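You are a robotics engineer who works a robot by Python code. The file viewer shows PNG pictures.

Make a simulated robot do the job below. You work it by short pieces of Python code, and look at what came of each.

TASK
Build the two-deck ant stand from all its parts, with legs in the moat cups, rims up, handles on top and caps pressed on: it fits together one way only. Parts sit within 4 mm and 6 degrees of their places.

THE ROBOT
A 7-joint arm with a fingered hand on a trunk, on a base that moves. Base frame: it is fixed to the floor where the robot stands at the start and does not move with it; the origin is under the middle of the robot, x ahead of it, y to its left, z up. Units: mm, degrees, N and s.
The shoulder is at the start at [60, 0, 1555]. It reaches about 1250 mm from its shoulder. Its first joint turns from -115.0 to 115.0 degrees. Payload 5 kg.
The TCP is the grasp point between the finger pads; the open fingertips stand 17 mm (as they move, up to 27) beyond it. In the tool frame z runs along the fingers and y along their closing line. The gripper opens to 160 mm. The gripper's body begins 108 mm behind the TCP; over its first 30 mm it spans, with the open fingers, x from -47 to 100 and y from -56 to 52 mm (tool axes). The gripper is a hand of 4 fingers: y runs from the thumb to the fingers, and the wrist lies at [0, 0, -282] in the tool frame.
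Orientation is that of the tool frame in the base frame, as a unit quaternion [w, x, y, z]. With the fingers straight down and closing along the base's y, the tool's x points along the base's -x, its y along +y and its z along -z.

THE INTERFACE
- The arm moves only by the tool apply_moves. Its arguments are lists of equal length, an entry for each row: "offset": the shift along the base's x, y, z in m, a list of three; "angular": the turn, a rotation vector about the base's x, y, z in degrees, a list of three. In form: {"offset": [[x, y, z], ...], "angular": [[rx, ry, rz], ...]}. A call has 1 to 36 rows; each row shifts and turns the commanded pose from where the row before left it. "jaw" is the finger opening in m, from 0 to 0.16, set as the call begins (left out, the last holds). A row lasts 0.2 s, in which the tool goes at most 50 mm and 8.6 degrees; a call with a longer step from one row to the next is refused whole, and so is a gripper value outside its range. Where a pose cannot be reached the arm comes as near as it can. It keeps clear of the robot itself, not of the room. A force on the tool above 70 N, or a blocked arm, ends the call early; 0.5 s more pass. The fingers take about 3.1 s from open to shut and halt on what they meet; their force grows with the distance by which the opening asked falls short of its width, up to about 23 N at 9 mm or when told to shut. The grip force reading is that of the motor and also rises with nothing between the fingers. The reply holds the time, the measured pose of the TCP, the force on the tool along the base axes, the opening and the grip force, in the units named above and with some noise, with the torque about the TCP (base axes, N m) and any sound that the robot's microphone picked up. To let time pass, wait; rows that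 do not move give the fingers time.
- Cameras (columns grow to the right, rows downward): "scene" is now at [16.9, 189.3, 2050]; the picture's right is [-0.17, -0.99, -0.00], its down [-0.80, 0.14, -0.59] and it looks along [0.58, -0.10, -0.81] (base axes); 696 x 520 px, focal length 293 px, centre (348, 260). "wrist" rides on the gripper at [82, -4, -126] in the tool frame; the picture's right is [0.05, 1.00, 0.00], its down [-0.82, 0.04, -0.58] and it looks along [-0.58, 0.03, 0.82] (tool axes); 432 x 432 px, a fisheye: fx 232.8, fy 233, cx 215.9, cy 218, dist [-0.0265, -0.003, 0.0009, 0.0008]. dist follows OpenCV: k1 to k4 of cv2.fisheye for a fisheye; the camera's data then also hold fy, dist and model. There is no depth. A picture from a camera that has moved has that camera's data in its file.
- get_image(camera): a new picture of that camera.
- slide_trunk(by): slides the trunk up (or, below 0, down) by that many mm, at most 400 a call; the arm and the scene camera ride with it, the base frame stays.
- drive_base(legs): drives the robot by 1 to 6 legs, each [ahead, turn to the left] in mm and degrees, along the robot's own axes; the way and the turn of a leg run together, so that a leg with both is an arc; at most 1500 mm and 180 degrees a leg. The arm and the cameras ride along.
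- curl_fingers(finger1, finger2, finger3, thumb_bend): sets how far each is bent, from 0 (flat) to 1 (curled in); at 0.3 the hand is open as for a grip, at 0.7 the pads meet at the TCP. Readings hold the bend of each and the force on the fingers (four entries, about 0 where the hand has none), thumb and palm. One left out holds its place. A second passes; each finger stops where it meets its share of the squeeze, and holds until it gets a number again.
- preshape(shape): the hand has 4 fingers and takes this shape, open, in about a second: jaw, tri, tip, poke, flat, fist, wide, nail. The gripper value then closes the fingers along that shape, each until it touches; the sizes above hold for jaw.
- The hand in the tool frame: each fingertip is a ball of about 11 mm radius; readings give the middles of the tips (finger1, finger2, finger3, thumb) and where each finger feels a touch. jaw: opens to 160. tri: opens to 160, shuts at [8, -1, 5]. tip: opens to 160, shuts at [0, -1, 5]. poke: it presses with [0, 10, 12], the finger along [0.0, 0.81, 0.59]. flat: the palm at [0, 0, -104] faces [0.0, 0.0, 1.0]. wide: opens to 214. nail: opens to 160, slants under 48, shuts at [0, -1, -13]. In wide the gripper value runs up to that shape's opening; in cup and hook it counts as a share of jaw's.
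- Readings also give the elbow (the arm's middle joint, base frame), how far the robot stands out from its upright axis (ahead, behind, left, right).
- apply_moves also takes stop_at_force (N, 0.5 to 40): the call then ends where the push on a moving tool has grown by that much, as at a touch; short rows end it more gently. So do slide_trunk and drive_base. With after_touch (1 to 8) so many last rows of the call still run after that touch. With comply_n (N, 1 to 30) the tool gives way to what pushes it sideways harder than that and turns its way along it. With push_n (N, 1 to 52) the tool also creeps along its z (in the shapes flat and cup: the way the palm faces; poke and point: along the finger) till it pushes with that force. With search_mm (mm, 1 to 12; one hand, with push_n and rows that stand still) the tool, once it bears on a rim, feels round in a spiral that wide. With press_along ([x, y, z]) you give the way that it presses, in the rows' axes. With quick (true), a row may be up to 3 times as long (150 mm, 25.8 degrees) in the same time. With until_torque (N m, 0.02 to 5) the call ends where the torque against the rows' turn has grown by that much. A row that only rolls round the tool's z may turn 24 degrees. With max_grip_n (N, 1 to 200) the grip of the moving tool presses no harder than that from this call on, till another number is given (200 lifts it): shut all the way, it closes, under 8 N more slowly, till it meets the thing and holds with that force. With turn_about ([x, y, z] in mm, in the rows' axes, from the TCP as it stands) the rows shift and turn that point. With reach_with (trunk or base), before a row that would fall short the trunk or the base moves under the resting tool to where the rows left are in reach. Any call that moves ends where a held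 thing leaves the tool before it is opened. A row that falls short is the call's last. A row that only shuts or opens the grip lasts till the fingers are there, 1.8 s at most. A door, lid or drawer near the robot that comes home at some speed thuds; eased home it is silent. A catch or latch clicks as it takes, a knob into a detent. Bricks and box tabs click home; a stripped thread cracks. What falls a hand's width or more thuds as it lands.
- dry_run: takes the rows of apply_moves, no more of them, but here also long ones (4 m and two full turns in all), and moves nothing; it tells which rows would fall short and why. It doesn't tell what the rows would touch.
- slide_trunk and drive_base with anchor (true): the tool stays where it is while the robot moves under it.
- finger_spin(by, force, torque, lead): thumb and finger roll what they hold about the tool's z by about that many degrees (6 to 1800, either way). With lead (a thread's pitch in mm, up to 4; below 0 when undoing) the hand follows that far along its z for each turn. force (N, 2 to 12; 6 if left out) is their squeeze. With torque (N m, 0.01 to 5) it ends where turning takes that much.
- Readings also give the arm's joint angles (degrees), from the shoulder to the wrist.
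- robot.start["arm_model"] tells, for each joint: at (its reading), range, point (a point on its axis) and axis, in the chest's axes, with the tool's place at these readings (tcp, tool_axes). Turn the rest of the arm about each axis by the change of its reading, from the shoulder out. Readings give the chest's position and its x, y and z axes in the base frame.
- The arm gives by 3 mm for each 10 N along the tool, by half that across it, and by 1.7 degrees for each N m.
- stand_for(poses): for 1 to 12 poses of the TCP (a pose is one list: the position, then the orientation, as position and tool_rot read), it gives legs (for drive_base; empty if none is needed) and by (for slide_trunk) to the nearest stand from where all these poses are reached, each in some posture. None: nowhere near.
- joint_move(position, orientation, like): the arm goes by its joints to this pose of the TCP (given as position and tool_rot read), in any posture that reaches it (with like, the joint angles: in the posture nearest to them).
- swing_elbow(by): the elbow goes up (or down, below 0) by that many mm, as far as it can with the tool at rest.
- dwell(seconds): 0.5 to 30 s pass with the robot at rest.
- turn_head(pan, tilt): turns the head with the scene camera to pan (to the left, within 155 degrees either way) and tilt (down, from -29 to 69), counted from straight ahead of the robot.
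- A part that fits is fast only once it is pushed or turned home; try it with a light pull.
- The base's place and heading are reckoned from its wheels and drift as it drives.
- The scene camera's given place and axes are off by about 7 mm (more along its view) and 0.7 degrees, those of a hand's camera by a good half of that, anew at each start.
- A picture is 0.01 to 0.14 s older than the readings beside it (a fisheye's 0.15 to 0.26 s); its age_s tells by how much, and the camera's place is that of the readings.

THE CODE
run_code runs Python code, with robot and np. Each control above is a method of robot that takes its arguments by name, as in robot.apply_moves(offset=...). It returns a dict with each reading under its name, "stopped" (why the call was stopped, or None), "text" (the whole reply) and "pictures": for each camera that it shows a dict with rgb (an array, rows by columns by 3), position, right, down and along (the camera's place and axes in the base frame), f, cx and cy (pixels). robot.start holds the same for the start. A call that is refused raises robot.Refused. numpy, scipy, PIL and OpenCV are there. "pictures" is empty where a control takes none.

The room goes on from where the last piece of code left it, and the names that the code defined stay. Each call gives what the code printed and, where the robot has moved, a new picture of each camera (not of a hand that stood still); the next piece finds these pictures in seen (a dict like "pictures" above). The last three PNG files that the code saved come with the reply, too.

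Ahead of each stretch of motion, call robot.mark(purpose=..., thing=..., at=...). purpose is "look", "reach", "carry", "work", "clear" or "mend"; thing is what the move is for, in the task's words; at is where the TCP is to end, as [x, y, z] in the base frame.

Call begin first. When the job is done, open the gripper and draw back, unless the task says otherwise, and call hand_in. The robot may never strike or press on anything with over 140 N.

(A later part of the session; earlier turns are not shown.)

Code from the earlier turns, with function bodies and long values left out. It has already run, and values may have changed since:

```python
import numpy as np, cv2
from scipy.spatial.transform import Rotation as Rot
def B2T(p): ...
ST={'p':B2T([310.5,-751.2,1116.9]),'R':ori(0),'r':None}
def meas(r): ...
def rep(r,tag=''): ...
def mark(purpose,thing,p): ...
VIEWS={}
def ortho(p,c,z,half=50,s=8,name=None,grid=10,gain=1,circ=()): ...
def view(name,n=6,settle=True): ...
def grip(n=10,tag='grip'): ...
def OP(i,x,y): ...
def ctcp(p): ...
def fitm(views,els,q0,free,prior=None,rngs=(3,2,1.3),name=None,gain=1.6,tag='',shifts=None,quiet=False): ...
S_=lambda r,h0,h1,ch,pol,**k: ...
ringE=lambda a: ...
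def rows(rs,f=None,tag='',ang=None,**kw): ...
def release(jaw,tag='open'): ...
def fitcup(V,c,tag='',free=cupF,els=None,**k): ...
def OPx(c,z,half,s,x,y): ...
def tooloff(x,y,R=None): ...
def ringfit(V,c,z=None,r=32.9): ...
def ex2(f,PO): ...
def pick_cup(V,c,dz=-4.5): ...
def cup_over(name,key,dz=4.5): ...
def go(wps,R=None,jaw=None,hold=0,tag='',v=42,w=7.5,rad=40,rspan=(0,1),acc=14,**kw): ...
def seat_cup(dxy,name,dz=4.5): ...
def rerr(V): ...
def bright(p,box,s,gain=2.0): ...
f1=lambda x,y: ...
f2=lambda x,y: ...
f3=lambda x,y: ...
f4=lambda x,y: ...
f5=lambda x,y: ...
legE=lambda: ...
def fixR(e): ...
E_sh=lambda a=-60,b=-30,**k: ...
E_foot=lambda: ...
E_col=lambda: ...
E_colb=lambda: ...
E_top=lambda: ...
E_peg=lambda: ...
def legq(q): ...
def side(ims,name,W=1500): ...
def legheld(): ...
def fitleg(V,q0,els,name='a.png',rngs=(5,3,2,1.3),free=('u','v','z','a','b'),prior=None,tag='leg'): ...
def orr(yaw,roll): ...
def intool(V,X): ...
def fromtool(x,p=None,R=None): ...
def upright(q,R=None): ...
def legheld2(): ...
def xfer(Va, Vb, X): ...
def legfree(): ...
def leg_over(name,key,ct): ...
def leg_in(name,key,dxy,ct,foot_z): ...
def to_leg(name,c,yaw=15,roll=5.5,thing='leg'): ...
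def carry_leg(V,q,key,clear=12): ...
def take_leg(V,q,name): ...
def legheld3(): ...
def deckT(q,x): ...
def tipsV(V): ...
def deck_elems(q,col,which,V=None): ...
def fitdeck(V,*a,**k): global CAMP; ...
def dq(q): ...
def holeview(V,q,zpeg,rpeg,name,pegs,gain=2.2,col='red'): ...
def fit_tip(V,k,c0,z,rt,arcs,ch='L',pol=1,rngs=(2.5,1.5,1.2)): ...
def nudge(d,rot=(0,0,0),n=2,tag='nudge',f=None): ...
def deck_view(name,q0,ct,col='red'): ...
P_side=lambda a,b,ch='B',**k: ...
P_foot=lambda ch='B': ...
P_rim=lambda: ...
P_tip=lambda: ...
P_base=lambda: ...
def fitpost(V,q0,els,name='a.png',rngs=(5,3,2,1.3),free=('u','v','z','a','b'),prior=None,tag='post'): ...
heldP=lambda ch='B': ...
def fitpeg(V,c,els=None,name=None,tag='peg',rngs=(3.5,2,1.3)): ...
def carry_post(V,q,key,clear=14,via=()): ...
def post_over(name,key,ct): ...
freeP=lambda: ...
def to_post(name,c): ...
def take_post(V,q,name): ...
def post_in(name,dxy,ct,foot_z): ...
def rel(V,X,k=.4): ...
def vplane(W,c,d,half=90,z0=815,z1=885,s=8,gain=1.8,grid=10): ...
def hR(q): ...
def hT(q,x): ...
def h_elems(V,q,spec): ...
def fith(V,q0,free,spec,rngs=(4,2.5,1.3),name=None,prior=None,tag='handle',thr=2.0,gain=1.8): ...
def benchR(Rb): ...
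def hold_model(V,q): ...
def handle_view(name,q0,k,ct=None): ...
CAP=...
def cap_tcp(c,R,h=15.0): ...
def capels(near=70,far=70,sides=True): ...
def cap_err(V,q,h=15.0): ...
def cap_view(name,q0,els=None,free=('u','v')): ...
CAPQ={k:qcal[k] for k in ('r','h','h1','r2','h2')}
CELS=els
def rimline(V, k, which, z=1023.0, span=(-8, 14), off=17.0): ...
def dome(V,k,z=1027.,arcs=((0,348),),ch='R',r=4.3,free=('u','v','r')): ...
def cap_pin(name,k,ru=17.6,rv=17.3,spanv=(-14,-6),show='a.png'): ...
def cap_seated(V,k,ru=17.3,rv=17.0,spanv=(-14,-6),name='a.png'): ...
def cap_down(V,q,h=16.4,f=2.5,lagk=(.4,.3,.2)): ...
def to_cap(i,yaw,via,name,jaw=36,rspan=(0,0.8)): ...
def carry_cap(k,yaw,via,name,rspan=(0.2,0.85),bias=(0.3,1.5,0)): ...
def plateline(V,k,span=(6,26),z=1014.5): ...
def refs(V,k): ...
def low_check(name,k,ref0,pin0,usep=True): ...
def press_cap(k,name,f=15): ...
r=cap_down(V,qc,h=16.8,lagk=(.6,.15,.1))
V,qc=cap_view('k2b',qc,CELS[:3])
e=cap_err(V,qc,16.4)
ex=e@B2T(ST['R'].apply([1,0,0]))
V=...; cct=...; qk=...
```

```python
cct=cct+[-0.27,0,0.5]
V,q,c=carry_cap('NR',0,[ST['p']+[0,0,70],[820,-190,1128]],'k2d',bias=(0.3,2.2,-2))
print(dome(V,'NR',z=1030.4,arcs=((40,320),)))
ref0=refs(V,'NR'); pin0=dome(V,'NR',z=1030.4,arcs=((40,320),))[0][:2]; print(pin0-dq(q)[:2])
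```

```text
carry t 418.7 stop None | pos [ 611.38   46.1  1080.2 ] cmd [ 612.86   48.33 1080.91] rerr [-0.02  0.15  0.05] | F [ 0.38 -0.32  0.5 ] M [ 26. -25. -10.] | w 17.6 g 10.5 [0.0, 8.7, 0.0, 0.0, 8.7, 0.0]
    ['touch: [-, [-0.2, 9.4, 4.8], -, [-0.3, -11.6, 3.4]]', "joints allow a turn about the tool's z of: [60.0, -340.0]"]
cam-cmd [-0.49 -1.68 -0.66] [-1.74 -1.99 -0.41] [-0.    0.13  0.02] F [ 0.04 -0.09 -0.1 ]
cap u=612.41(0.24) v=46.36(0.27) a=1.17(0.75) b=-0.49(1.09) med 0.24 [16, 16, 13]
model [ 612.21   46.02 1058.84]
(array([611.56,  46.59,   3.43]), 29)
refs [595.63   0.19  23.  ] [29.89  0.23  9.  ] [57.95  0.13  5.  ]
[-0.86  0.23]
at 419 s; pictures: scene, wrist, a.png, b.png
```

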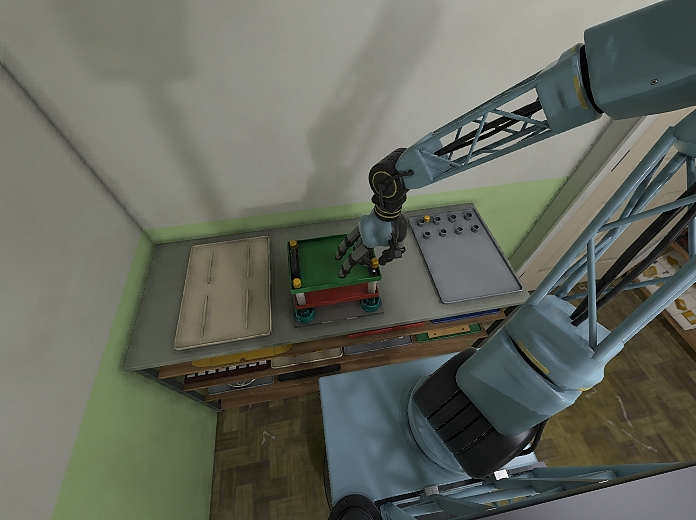

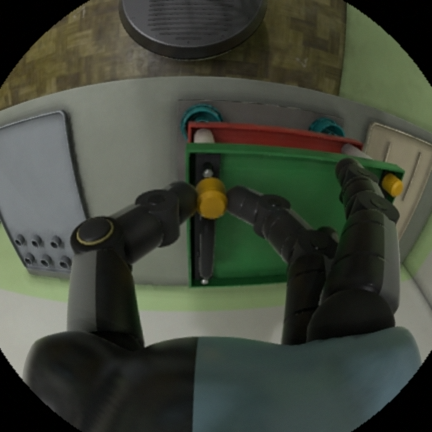

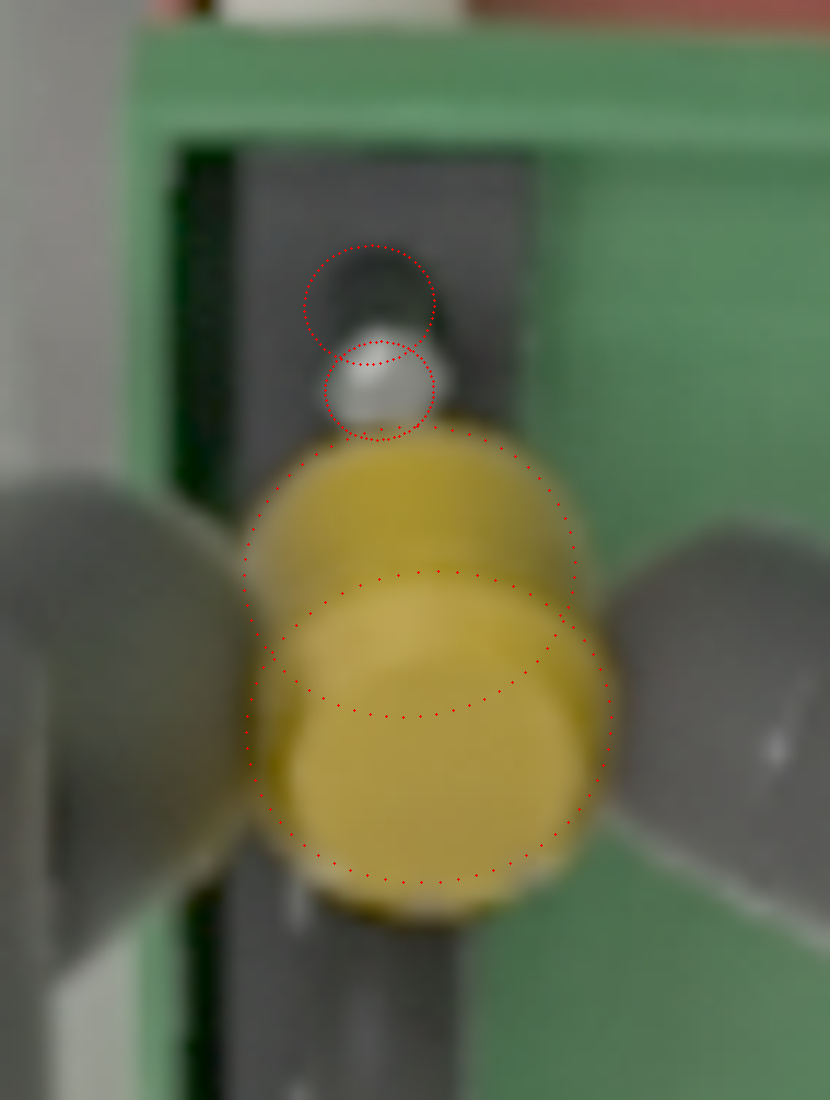

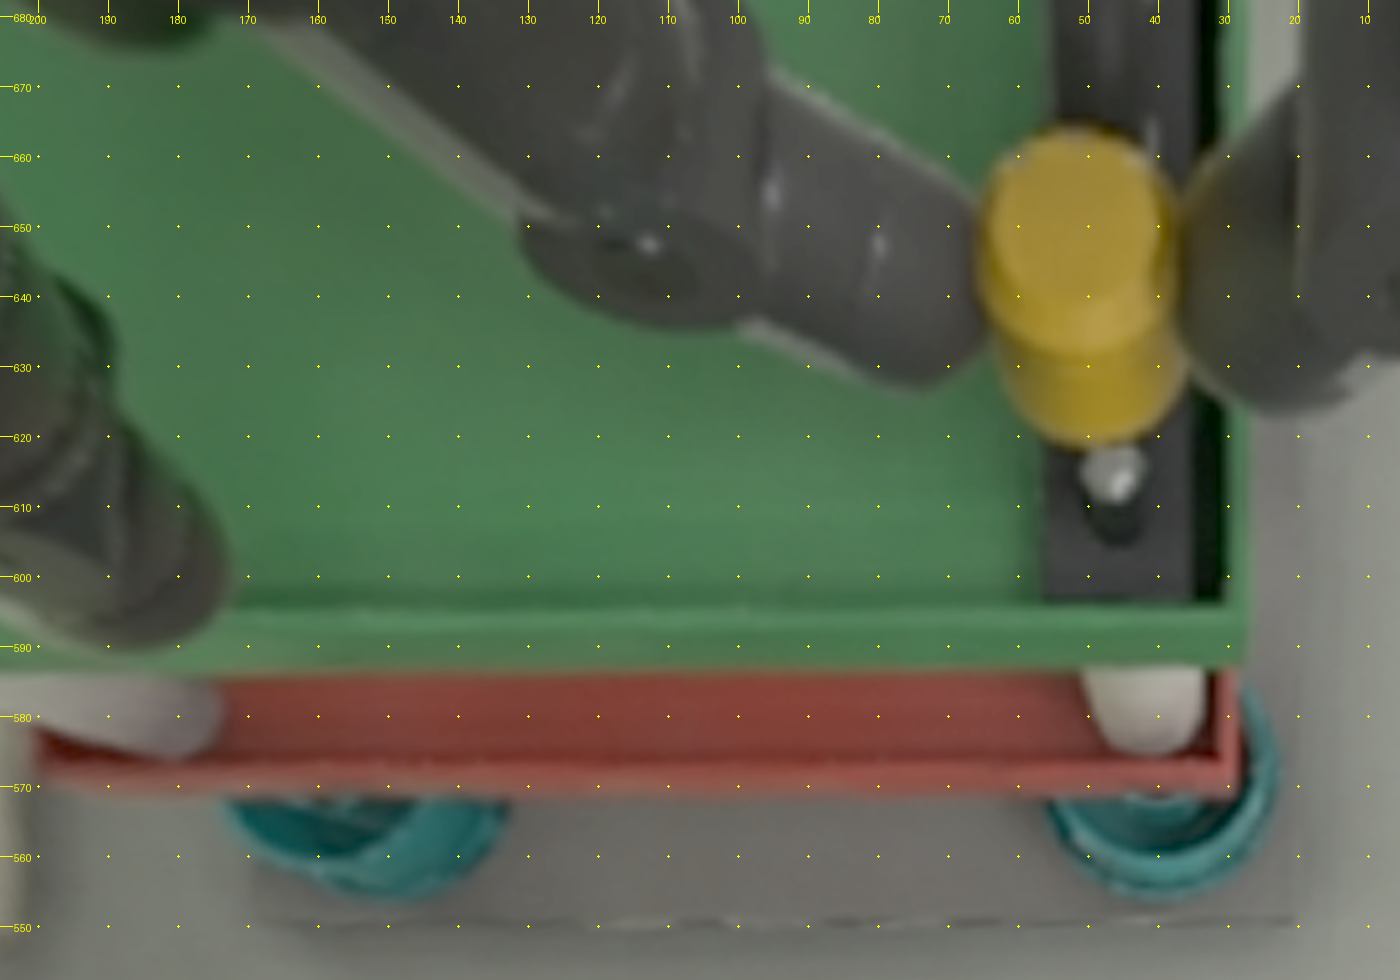

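```python
pin0=np.array([612.1,45.95])
rows([[-0.2,0.15,-7]]*2+[[0,0,-5],[0,0,-4],[0,0,-2]],f=3,tag='sink')
V,c,off=low_check('k2e','NR',ref0,pin0,usep=False); print(ctcp(V)-ST['p'],V['tcp']-ST['p'])
```

```text
sink t 420.9 stop None | pos [ 611.26   46.17 1054.2 ] cmd [ 612.46   48.63 1055.91] rerr [-0.01  0.04  0.16] | F [ 0.23 -0.56  0.2 ] M [-12.   8.  30.] | w 18.0 g 9.9 [0.1, 9.5, 0.0, 0.1, 9.5, 0.0]
    ['touch: [-, [0.0, 10.9, 4.9], -, [0.0, -11.1, 2.6]]', "joints allow a turn about the tool's z of: [60.0, -340.0]"]
cap u=611.36(0.20) v=45.90(0.29) a=1.93(0.67) b=0.13(1.06) med 0.12 [16, 11, 13]
refs [596.32   0.19  23.  ] [30.01  0.41  9.  ] [58.31  0.45  5.  ]
model [ 611.37   45.66 1033.82] d [0.69 0.12 0.35] pin [612.79  46.07] pin-cap [1.42 0.29] F [ 0.4   0.03 -0.11]
[-0.93 -2.34 -0.68] [-1.3  -2.48 -1.51]
at 421 s; pictures: scene, wrist, a.png
```

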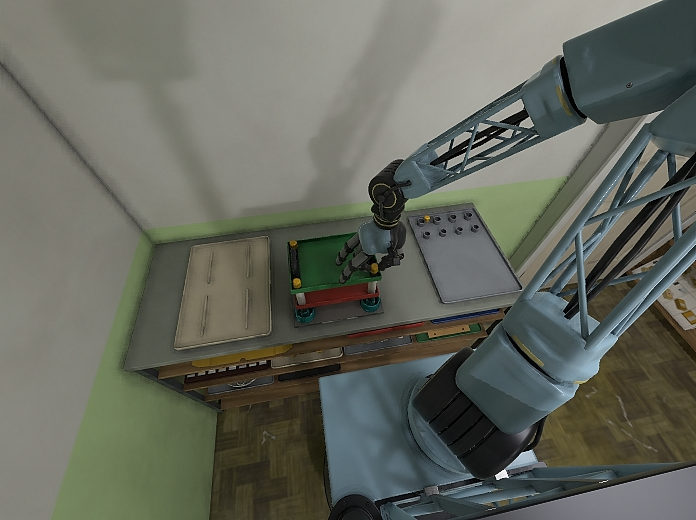

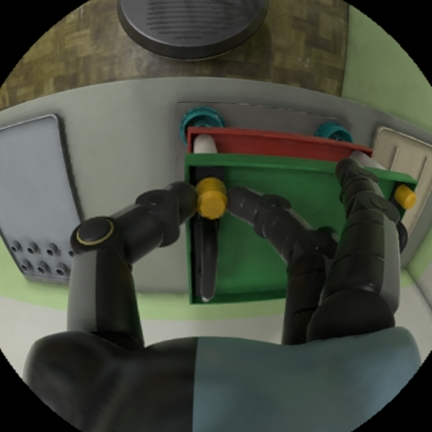

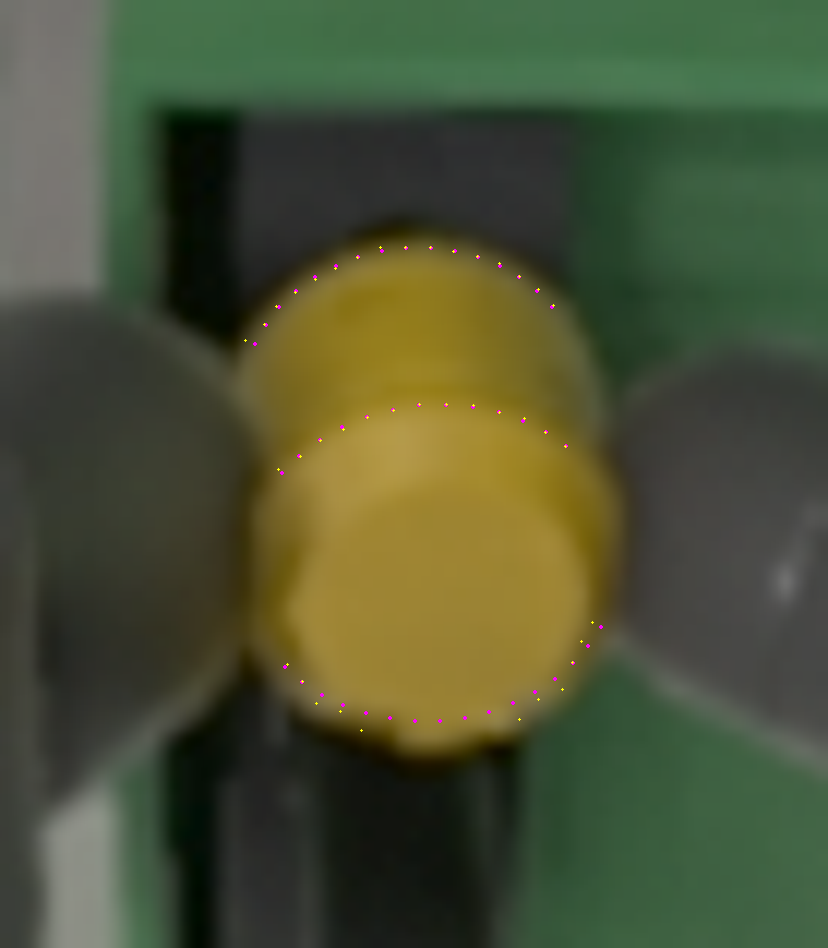

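```python
rows([[1.1,0.2,-1.2]],tag='sink')
V,c,off=low_check('k2f','NR',ref0,pin0,usep=False); print(ctcp(V)-ST['p'],V['tcp']-ST['p'])
```

```text
sink t 421.8 stop None | pos [ 612.13   45.96 1053.3 ] cmd [ 613.56   48.83 1054.71] rerr [-0.01  0.04  0.05] | F [ 0.29  0.07 -0.6 ] M [  2. -10.   0.] | w 18.0 g 9.7 [0.0, 9.6, 0.1, 0.0, 9.5, 0.0]
    ['touch: [-, [0.3, 11.2, 5.0], -, [0.8, -11.1, 3.2]]', "joints allow a turn about the tool's z of: [60.0, -340.0]"]
cap u=612.71(0.20) v=45.88(0.25) a=1.88(0.68) b=-0.32(0.99) med 0.16 [16, 10, 13]
refs [595.8    0.15  23.  ] [30.08  0.42  9.  ] [57.79  0.15  5.  ]
model [ 612.73   45.5  1031.54] d [ 0.18  0.19 -0.17] pin [612.28  46.14] pin-cap [-0.45  0.45] F [-0.19  0.06 -0.4 ]
[-0.67 -2.7  -1.76] [-1.77 -2.75 -1.31]
at 422 s; pictures: scene, wrist, a.png
```

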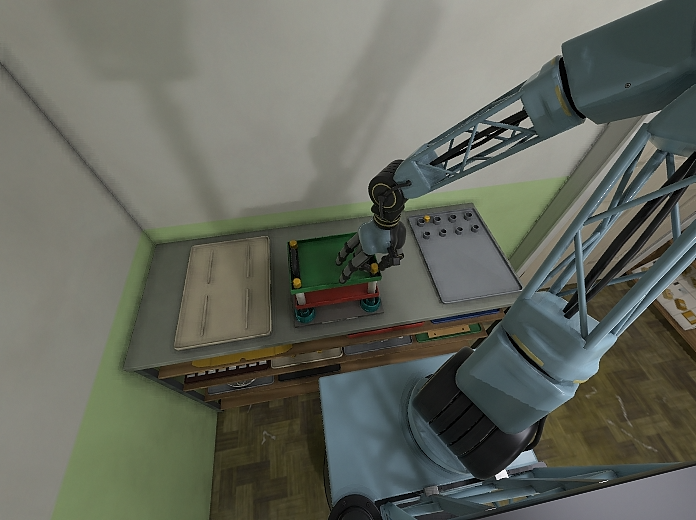

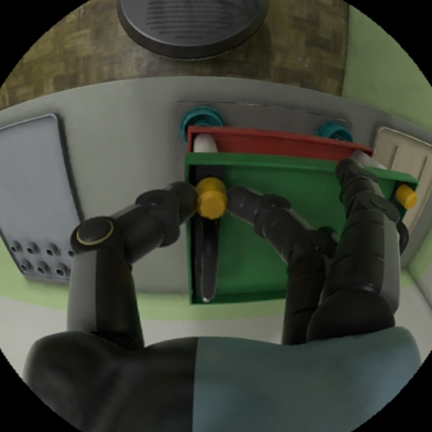

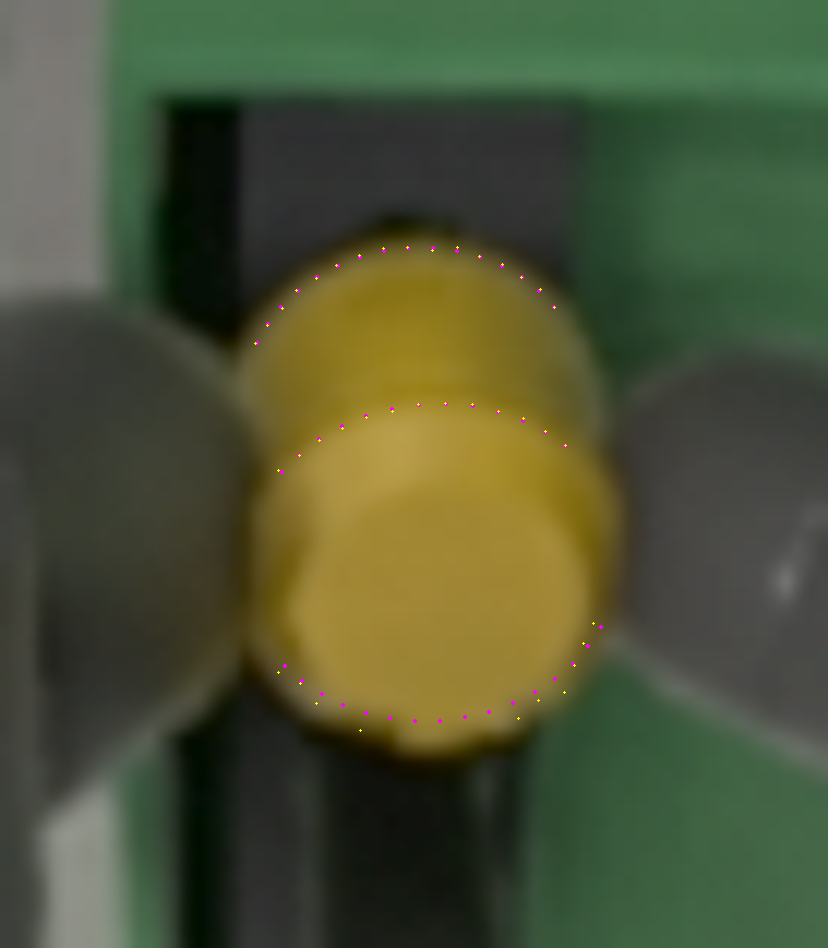

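```python
r=rows([[-0.1,0.25,-0.8]]+[[0,0,-0.8]]*2+[[0,0,-1.3]]*5,f=3,tag='onto pin')
if not r['stopped']: V=press_cap('NR','k2g')
```

```text
onto pin t 424.4 stop None | pos [ 613.26   47.75 1044.9 ] cmd [ 613.46   49.08 1045.81] rerr [-0.01  0.04  0.05] | F [-0.69 -0.57  0.2 ] M [ 0.  0. 40.] | w 18.3 g 10.4 [0.1, 9.3, 0.0, 0.2, 9.6, 0.1]
    ['touch: [-, [-0.1, 11.5, 5.4], -, [-1.5, -11.0, 3.3]]', "joints allow a turn about the tool's z of: [60.0, -340.0]"]
open t 425.9 stop None | pos [ 613.31   47.97 1045.  ] cmd [ 613.46   49.08 1045.81] rerr [-0.01  0.04  0.05] | F [-0.16  0.27  0.1 ] M [ 16. -27. -20.] | w 30.5 g 0.0 [0.0, 0.0, 0.0, 0.0, 0.1, 0.0]
    ['mean force: [-0.11, 0.07, -0.08]', "joints allow a turn about the tool's z of: [60.0, -340.0]"]
F [0.07 0.09 0.25]
cap dropped z=1016.04(0.36) v=44.89(0.22) med 0.66 [16, 16, 13, 13]
rise t 427.5 stop None | pos [ 613.22   45.69 1060.9 ] cmd [ 613.46   48.68 1062.42] rerr [-0.01  0.04  0.05] | F [ 0.04 -0.61  0.5 ] M [ 0.  0. 10.] | w 28.1 g 0.1 [0.0, 0.0, 0.0, 0.0, 0.0, 0.0]
    ["joints allow a turn about the tool's z of: [60.0, -340.0]"]
shut t 429.2 stop None | pos [ 613.41   45.74 1060.7 ] cmd [ 613.46   48.68 1062.42] rerr [-0.01  0.04  0.05] | F [0.15 0.24 1.  ] M [ -2.  10. -10.] | w 0.3 g 20.0 [0.0, 0.0, 0.1, 0.1, 0.0, 0.0]
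    ['mean force: [-0.01, -0.02, 0.18]', "joints allow a turn about the tool's z of: [60.0, -340.0]"]
press t 431.8 stop stopped in row 10: the force on the tool changed by as much as was asked; the commanded pose now lies on the row's line, as far along as the tool got | pos [ 612.81   46.11 1057.9 ] cmd [ 613.46   48.68 1057.9 ] rerr [-0.01  0.04  0.16] | F [-0.11 -0.43  3.2 ] M [-10.  -2.  30.] | w 0.3 g 4.6 [0.0, 0.0, 0.0, 0.1, 0.1, 0.0]
    ["joints allow a turn about the tool's z of: [60.0, -340.0]", 'heard: snap', "stopped in row 10: the force on the tool changed by as much as was asked; the commanded pose now lies on the row's line, as far along as the tool got"]
at 432 s; pictures: scene, wrist, a.png
```

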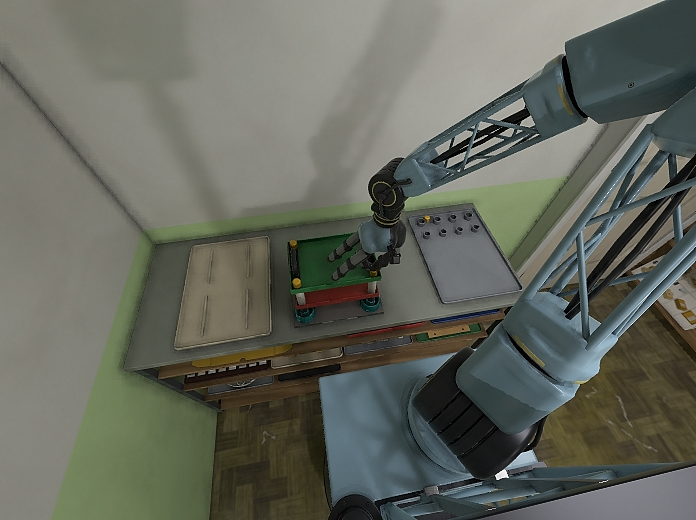

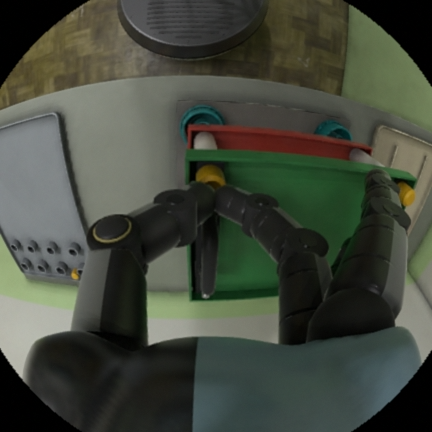

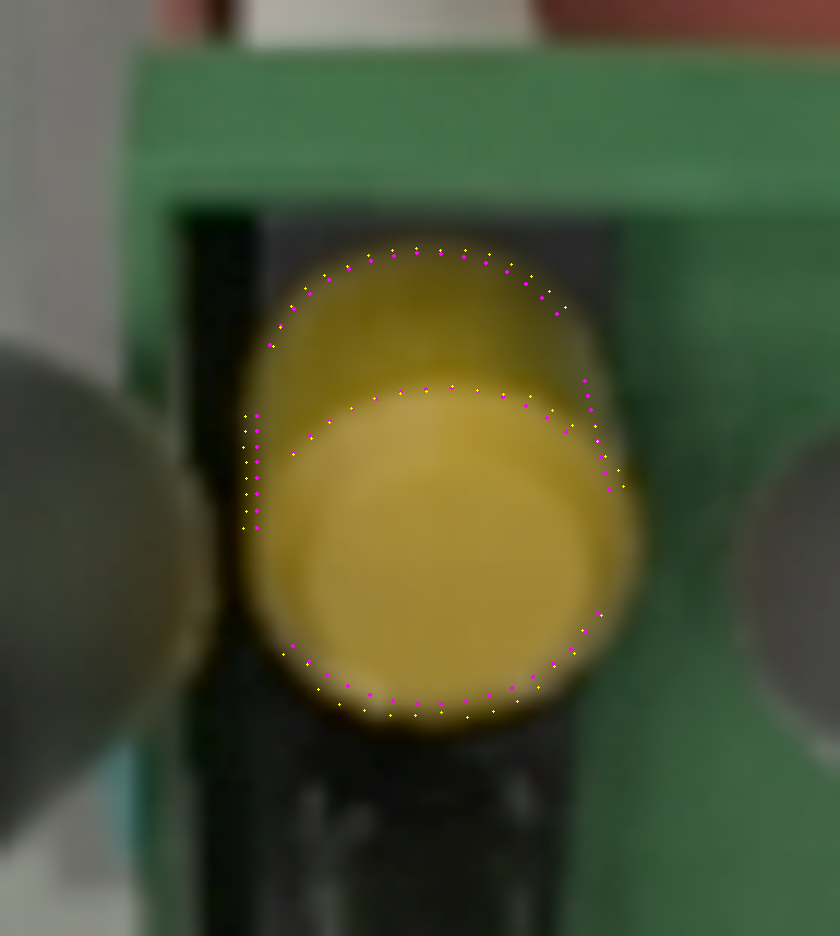

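```python
W=VIEWS['k2a']
ortho(W,(1000,-260),819.5,(50,70),7,'b.png',gain=1.5)
Rp=benchR(Rot.from_rotvec(np.radians([0,-10,0])))*orr(10,6.5)
pts={'body':[-47,-56,-108],'body2':[-50,52,-105],'body3':[-50,-56,-167],'knuckle':[-15,-90,-45],'spare':[-41,125,-15],'spare2':[-45,70,-70],'wrist':[-70,0,-282],'finger':[0,34.5,6],'sp1':[30,125,-15]}
TH=np.array([0,-37.7,4.0])
for k_,p_ in pts.items(): print(k_,np.array([980.7,-271.6,850])+B2T(Rp.apply(np.array(p_)-TH)))
```

```text
body [1012.6  -293.83  966.52]
body2 [ 995.49 -187.3   972.89]
body3 [1006.47 -299.89 1024.96]
knuckle [ 997.66 -325.63  896.41]
spare [ 986.71 -107.4   888.93]
spare2 [ 992.59 -166.65  939.14]
wrist [ 997.64 -254.44 1145.86]
finger [ 967.32 -200.73  853.92]
sp1 [ 917.85 -119.73  876.79]
at 432 s; pictures: b.png
```

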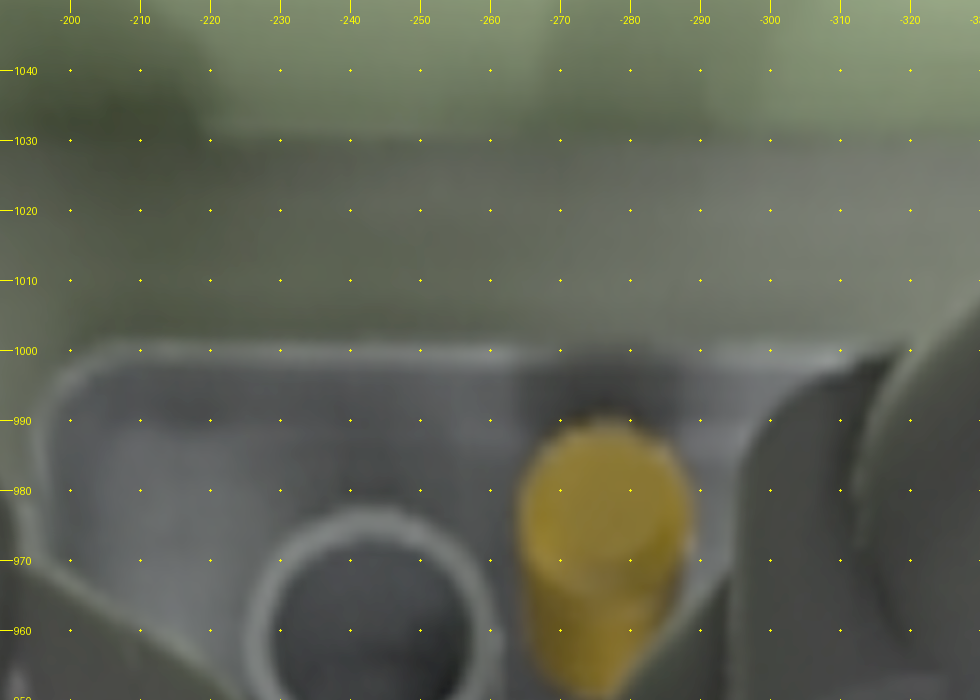

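```python
Rp=benchR(Rot.from_rotvec(np.radians([0,-12,0])))*orr(10,6.5)
gp=np.array([980.7,-271.6,850])-B2T(Rp.apply(TH))+[0.5,2.3,1.0]; hov=gp+[0,0,30]
mark('reach','cap',gp)
go([ST['p']+[0,0,52],[880,-150,1110],hov+[0,0,55],hov],Rp,jaw=50,rad=50,v=42,acc=10,rspan=(0.1,0.6),tag='to cap')
V=view('k3a'); print('cam-cmd',ctcp(V)-ST['p'],V['tcp']-ST['p'],rerr(V)); print(tipsV(V),V['r']['fingertips'])
q=fitm(V,CELS[:3],dict(CAPQ,u=CAP[3][0],v=CAP[3][1],z=CAP[3][2]),['u','v'],name='a.png',gain=1.3,tag='cap',rngs=(4,3,2,1.3))
ortho(V,(945,-265),843,(60,75),7,'b.png',gain=1.5,circ=[(941.5,-245.5,16),(941,-314,16),(956.5,-275.3,10.5)])
```

```text
to cap t 435.9 stop None | pos [ 970.88 -235.86  885.3 ] cmd [ 973.2  -232.86  887.73] rerr [0.07 0.33 0.08] | F [ 1.15 -0.56 -0.7 ] M [ 41.  -1. -40.] | w 49.2 g 0.0 [0.0, 0.1, 0.1, 0.1, 0.1, 0.0]
    ["joints allow a turn about the tool's z of: [100.0, -270.0]"]
cam-cmd [-0.59 -3.88 -3.67] [-2.36 -2.81 -2.03] [-0.    0.14  0.01]
[[ 916.64 -122.47  901.76]
 [ 965.99 -201.12  881.03]
 [ 974.74 -111.73  913.27]
 [ 980.49 -274.06  876.58]] [[30.5, 123.9, -14.9], [0.8, 35.9, 5.7], [-29.7, 124.1, -14.2], [0.4, -38.6, 4.6]]
cap u=957.55(0.10) v=-275.80(0.16) med 0.09 [16, 16, 13]
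at 436 s; pictures: scene, wrist, a.png, b.png
```

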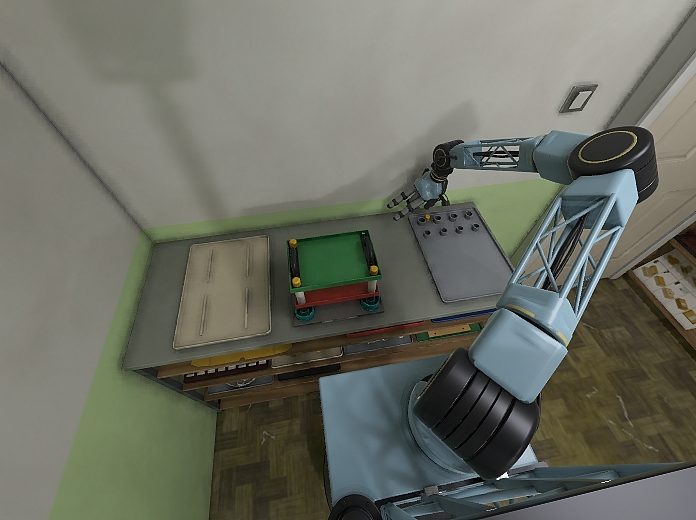

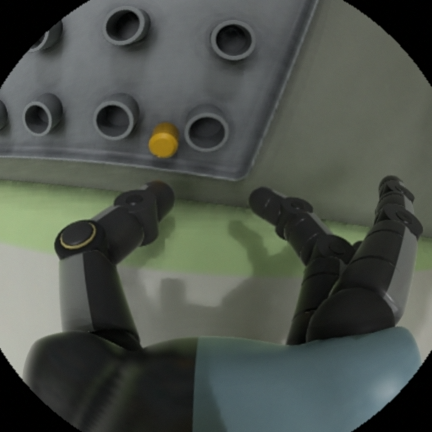

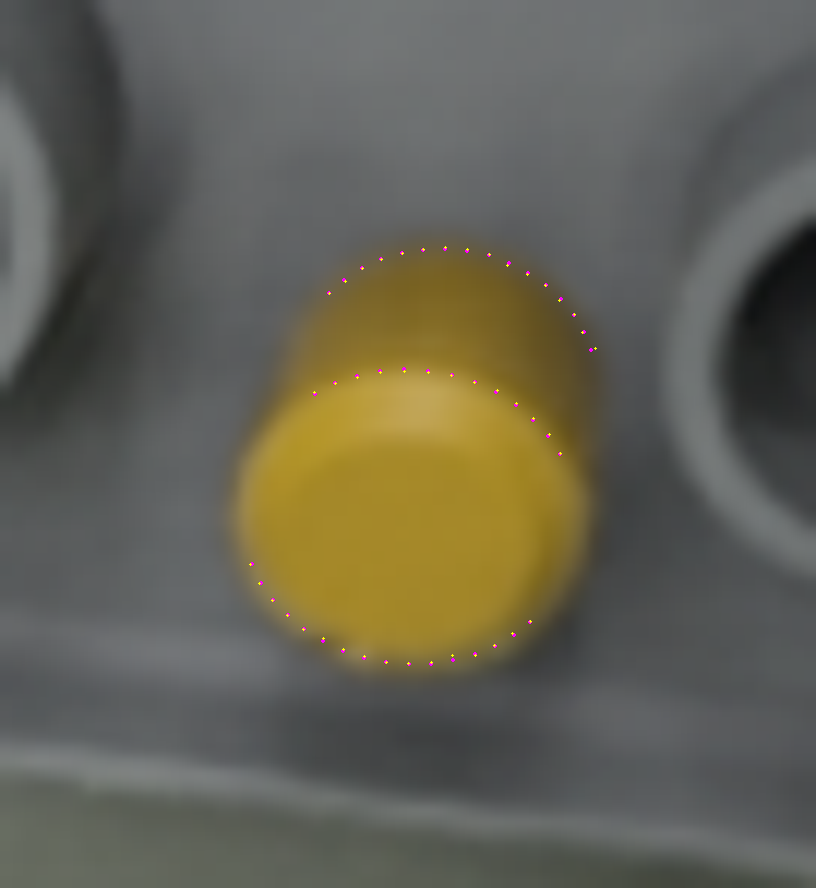

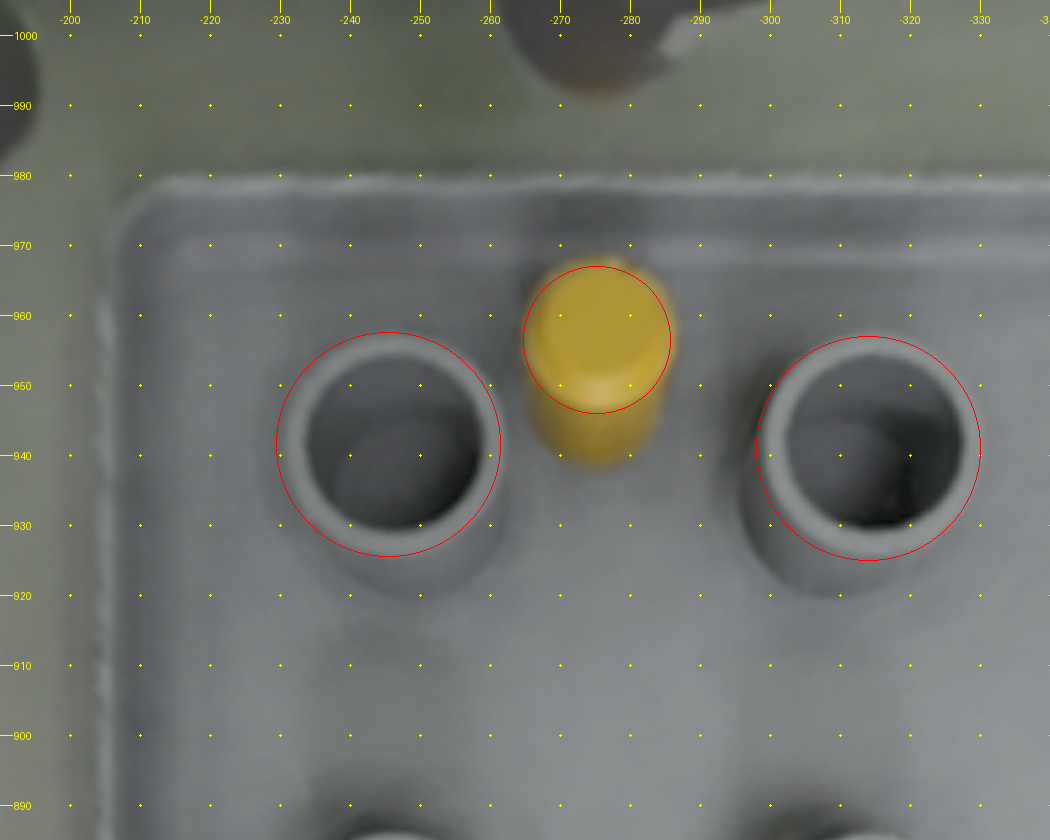

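```python
r=rows([[0.3,0.85,-7]]*2+[[0,0,-4.5]]*2+[[0,0,-2.2]]*2,f=2,tag='down')
def push_view(name,c0):
    V=view(name); print('cam-cmd',ctcp(V)-ST['p'],V['tcp']-ST['p'],'F',B2T(V['r']['mean force']))
    th=tipsV(V)[3]
    q=fitm(V,[CELS[0],CELS[2],S_('r',2,16,'yel',-1,n=8)],dict(CAPQ,u=c0[0],v=c0[1],z=823.5),['u','v'],name='a.png',gain=1.3,tag='cap',rngs=(6,4,2,1.3))
    print('thumb',th,'thumb-cap',th[:2]-dq(q)[:2])
    ortho(V,(940,-275),843,(60,60),8,'b.png',gain=1.6,circ=[(941.5,-245.5,16),(941,-314,16),(q['u'],q['v'],10.5)])
    return V,q,th
V,q,th=push_view('k3b',CAP[3])
```

```text
down t 438.3 stop None | pos [ 972.72 -231.76  859.1 ] cmd [ 973.8  -231.16  860.33] rerr [0.07 0.33 0.08] | F [-0.49  0.81 -0.6 ] M [20.  4. 20.] | w 49.2 g 0.0 [0.1, 0.1, 0.1, 0.1, 0.0, 0.0]
    ["joints allow a turn about the tool's z of: [100.0, -270.0]"]
cam-cmd [-0.47 -0.83 -2.1 ] [-1.01 -0.48 -1.23] F [-0.33 -0.07  0.23]
cap u=957.43(0.12) v=-273.89(0.11) med 0.08 [16, 13, 16]
thumb [ 981.25 -269.31  850.75] thumb-cap [23.82  4.58]
at 439 s; pictures: scene, wrist, a.png, b.png
```

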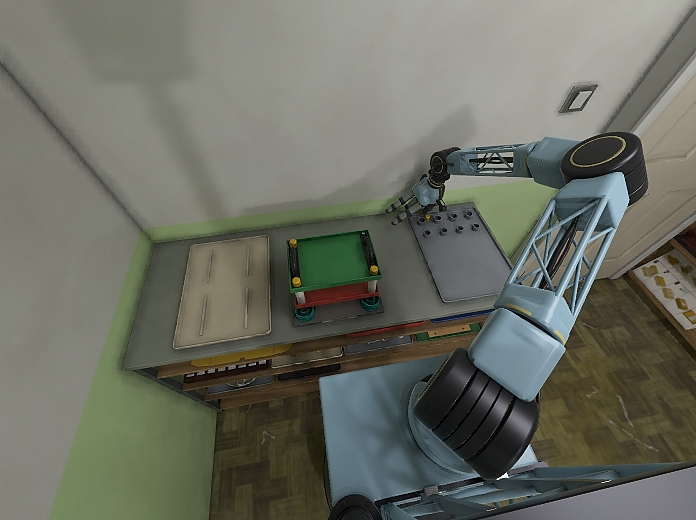

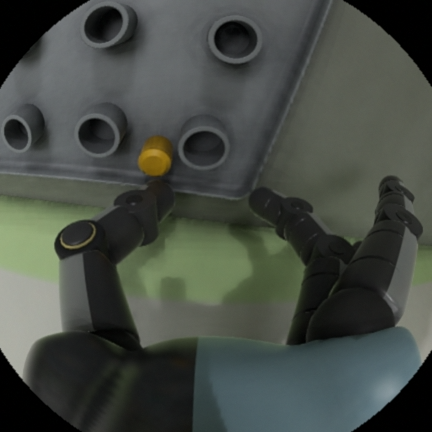

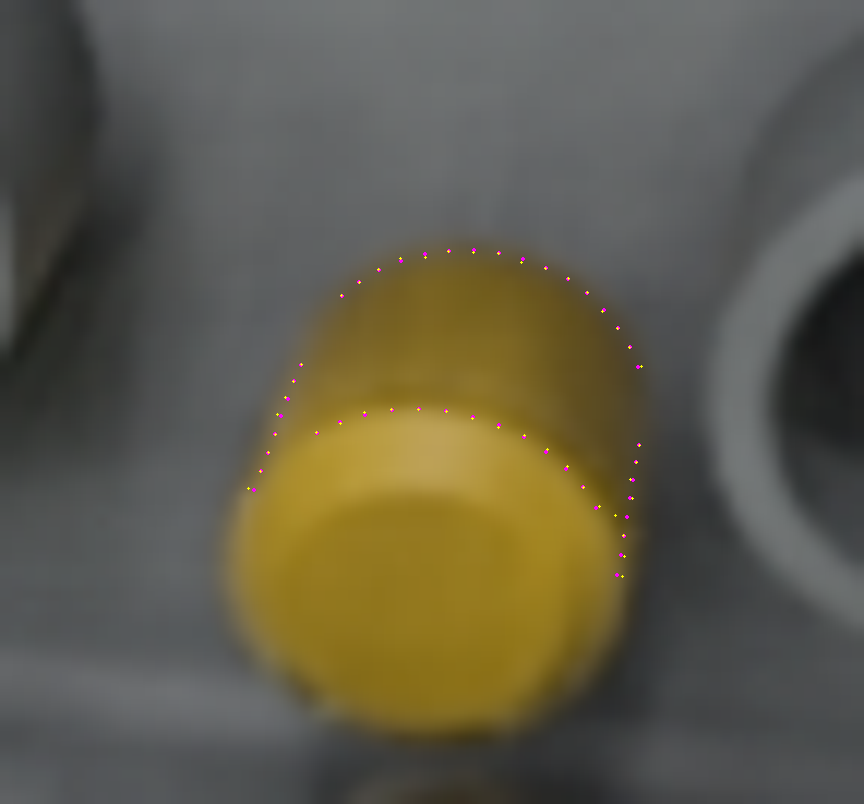

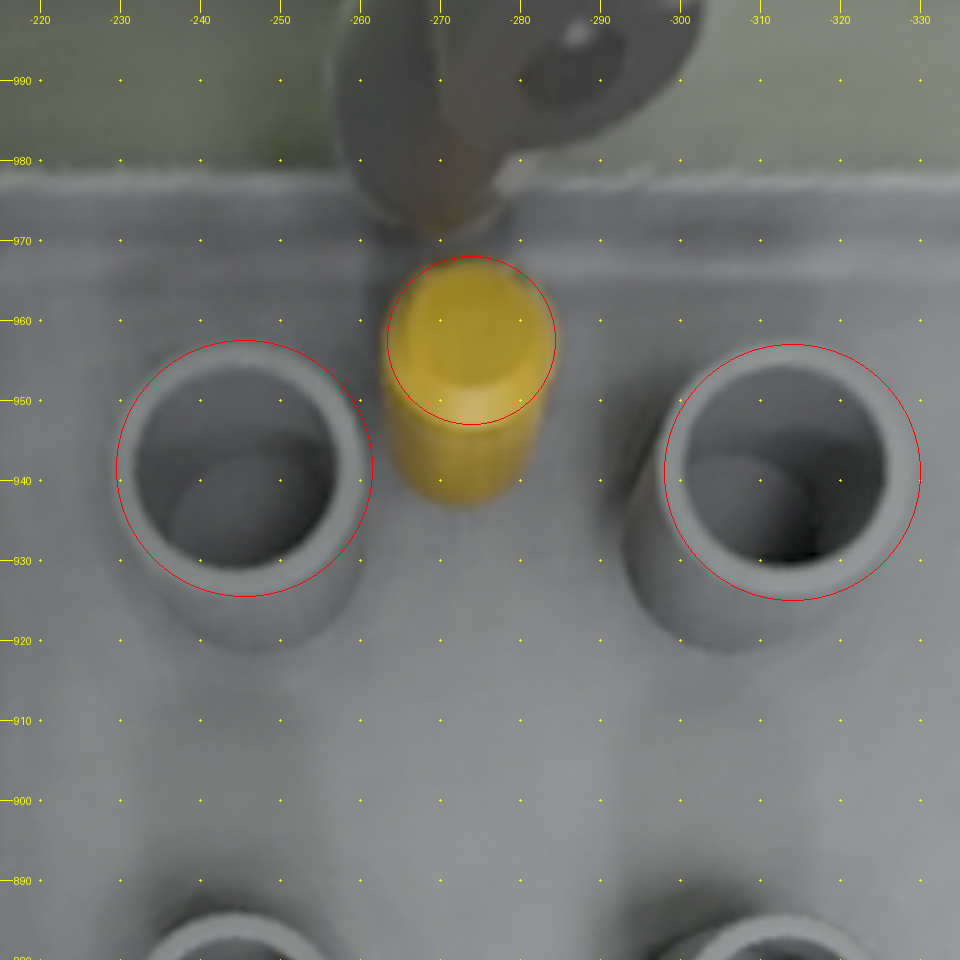

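```python
dirp=np.array([-np.cos(np.radians(9.5)),-np.sin(np.radians(9.5)),0])
mark('work','cap',ST['p']+dirp*55)
r=rows([dirp*2.5+[0,0,-0.6]]+[dirp*2.5]*2+[dirp*3.5]*6,f=2.5,tag='slide')
V,q,th=push_view('k3c',th[:2]+dirp[:2]*19.5 + dirp[:2]*28.5)
```

```text
slide t 441.1 stop None | pos [ 945.91 -238.36  857.8 ] cmd [ 945.69 -235.86  859.73] rerr [0.1  0.22 0.07] | F [-0.43  0.11  0.7 ] M [-17. -14.  10.] | w 49.2 g 0.1 [0.0, 0.0, 0.0, 0.1, 0.1, 0.0]
    ["joints allow a turn about the tool's z of: [100.0, -270.0]"]
cam-cmd [ 0.16 -1.85 -2.35] [ 0.15 -2.62 -1.93] F [0.16 0.25 0.38]
cap u=932.93(0.12) v=-278.10(0.12) med 0.08 [16, 13, 16]
thumb [ 953.76 -275.02  849.83] thumb-cap [20.84  3.08]
at 442 s; pictures: scene, wrist, a.png, b.png
```

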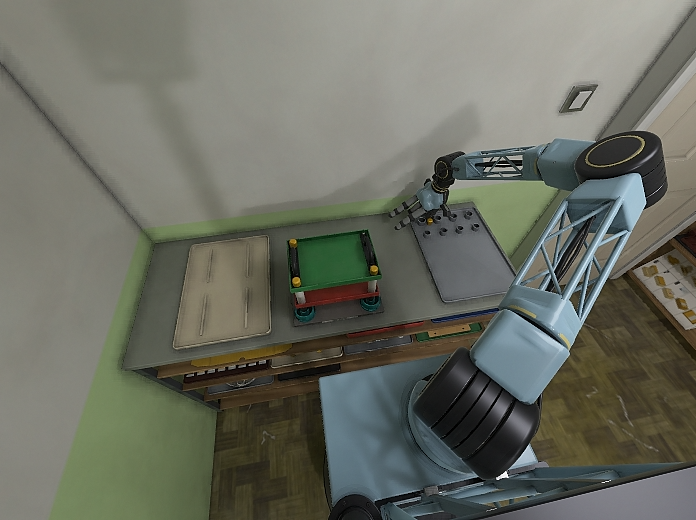

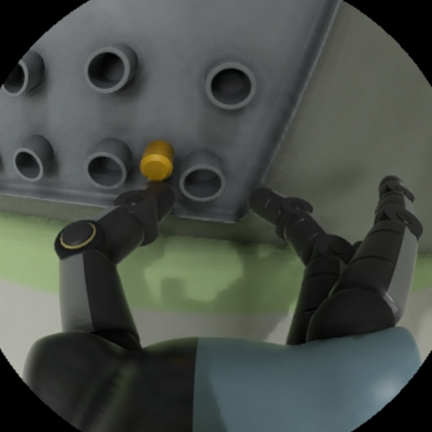

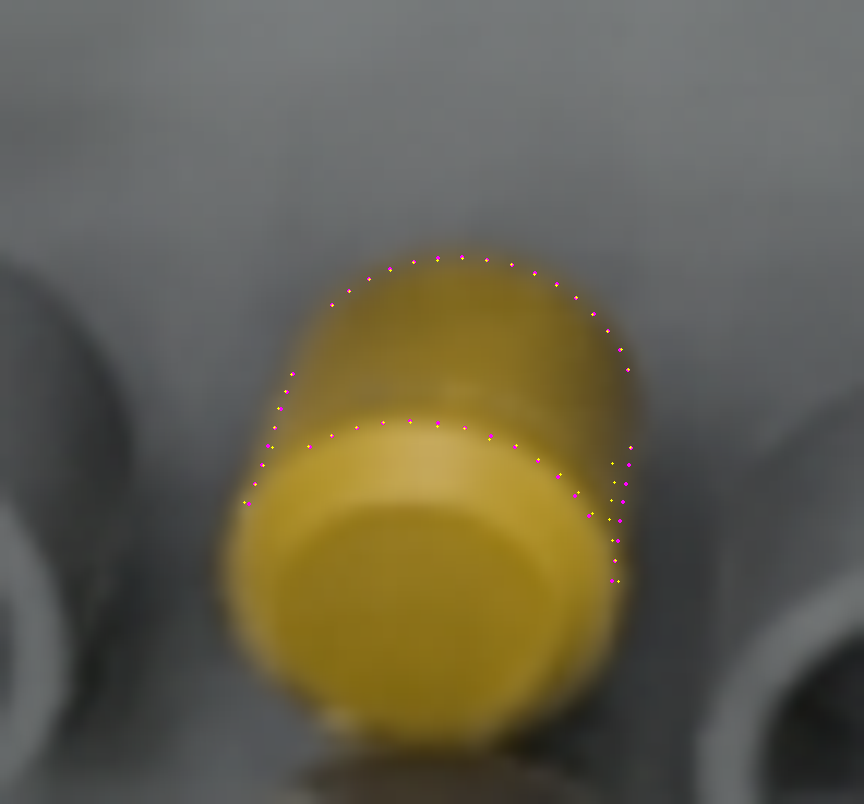

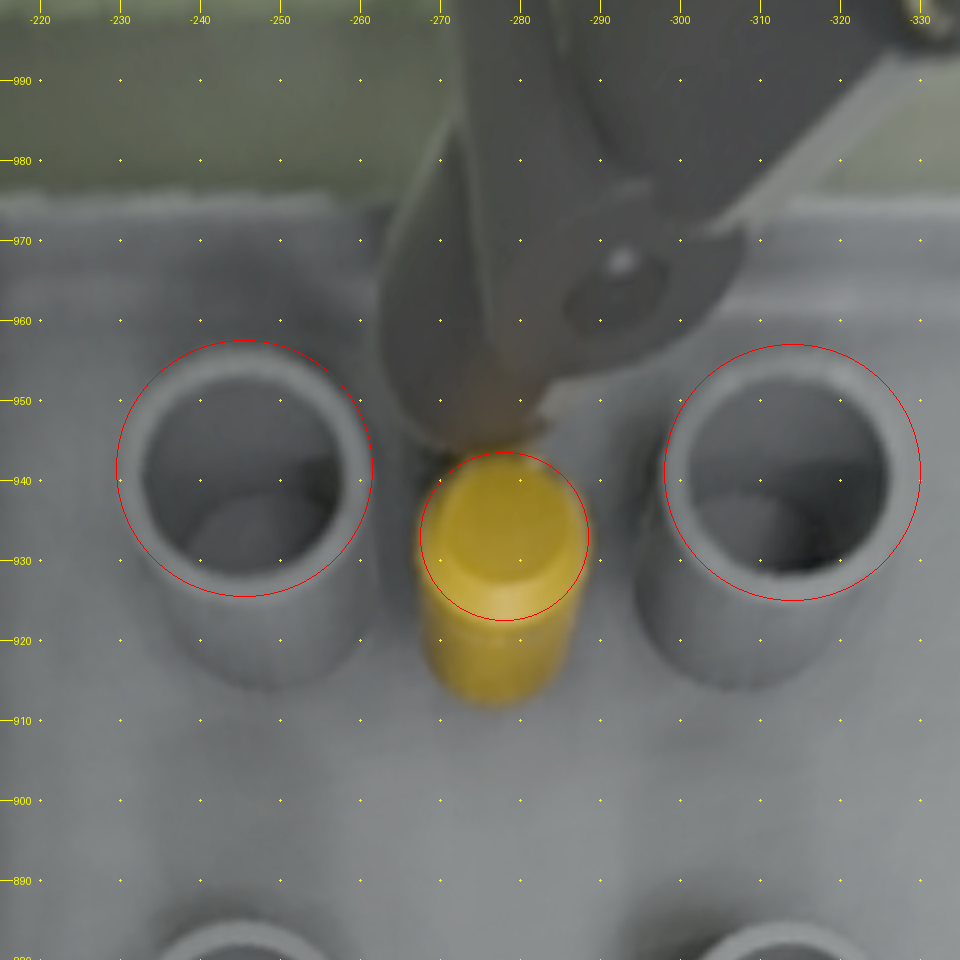

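```python
dirp=np.array([-np.cos(np.radians(8.5)),-np.sin(np.radians(8.5)),0])
r=rows([dirp*3]+[dirp*4]*5+[dirp*2.5,dirp*1.3],f=2.5,tag='slide')
V,q,th=push_view('k3d',dq(q)[:2]+dirp[:2]*26.8)
CAP[3]=dq(q).copy()
if not r['stopped'] and abs(q['u']-906.5)<3.5:
    Rn=orr(0,4.5); g=cap_tcp(CAP[3],Rn,16.4)+[0.8,2.0,1.5]; hov=g+[0,0,28]
    mark('reach','cap',g)
    go([ST['p']+[3,0,24],hov+[0,0,10],hov],Rn,jaw=32,rad=12,v=16,acc=6,w=3,rspan=(0.2,0.85),tag='hop')
    V=view('k3e'); print('cam-cmd',ctcp(V)-ST['p'],V['tcp']-ST['p'],rerr(V))
    qc=fitm(V,CELS[:3]+[S_('r',2,16,'yel',-1,n=8)],dict(CAPQ,u=CAP[3][0],v=CAP[3][1],z=823.5),['u','v'],name='a.png',gain=1.3,tag='cap',rngs=(4,3,2,1.3))
    print('err',cap_err(V,qc,16.4))
```

```text
slide t 443.6 stop None | pos [ 917.36 -242.69  858.3 ] cmd [ 919.19 -239.82  859.73] rerr [-0.03  0.19  0.18] | F [ 0.01 -0.51  0.  ] M [-17. -14. -10.] | w 49.2 g 0.1 [0.0, 0.0, 0.0, 0.1, 0.0, 0.1]
    ["joints allow a turn about the tool's z of: [100.0, -270.0]"]
cam-cmd [ 0.39 -3.28 -1.17] [-1.6  -2.92 -1.53] F [-0.12  0.29  0.29]
cap u=906.91(0.13) v=-283.95(0.15) med 0.20 [16, 13, 16]
thumb [ 927.52 -280.41  851.05] thumb-cap [20.61  3.54]
hop t 446.6 stop None | pos [ 907.03 -283.39  872.9 ] cmd [ 907.71 -280.96  874.69] rerr [-0.15  0.26 -0.06] | F [-0.44 -0.31 -0.2 ] M [-29.  -7. -10.] | w 32.5 g 0.1 [0.0, 0.0, 0.0, 0.0, 0.0, 0.0]
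    ["joints allow a turn about the tool's z of: [90.0, -280.0]"]
cam-cmd [-0.22 -2.54 -1.57] [-0.51 -2.29 -1.79] [-0.09  0.13 -0.08]
cap u=905.98(0.13) v=-283.40(0.13) med 0.19 [16, 16, 13, 16]
err [ -1.51   1.09 -27.93]
at 447 s; pictures: scene, wrist, b.png, a.png
```

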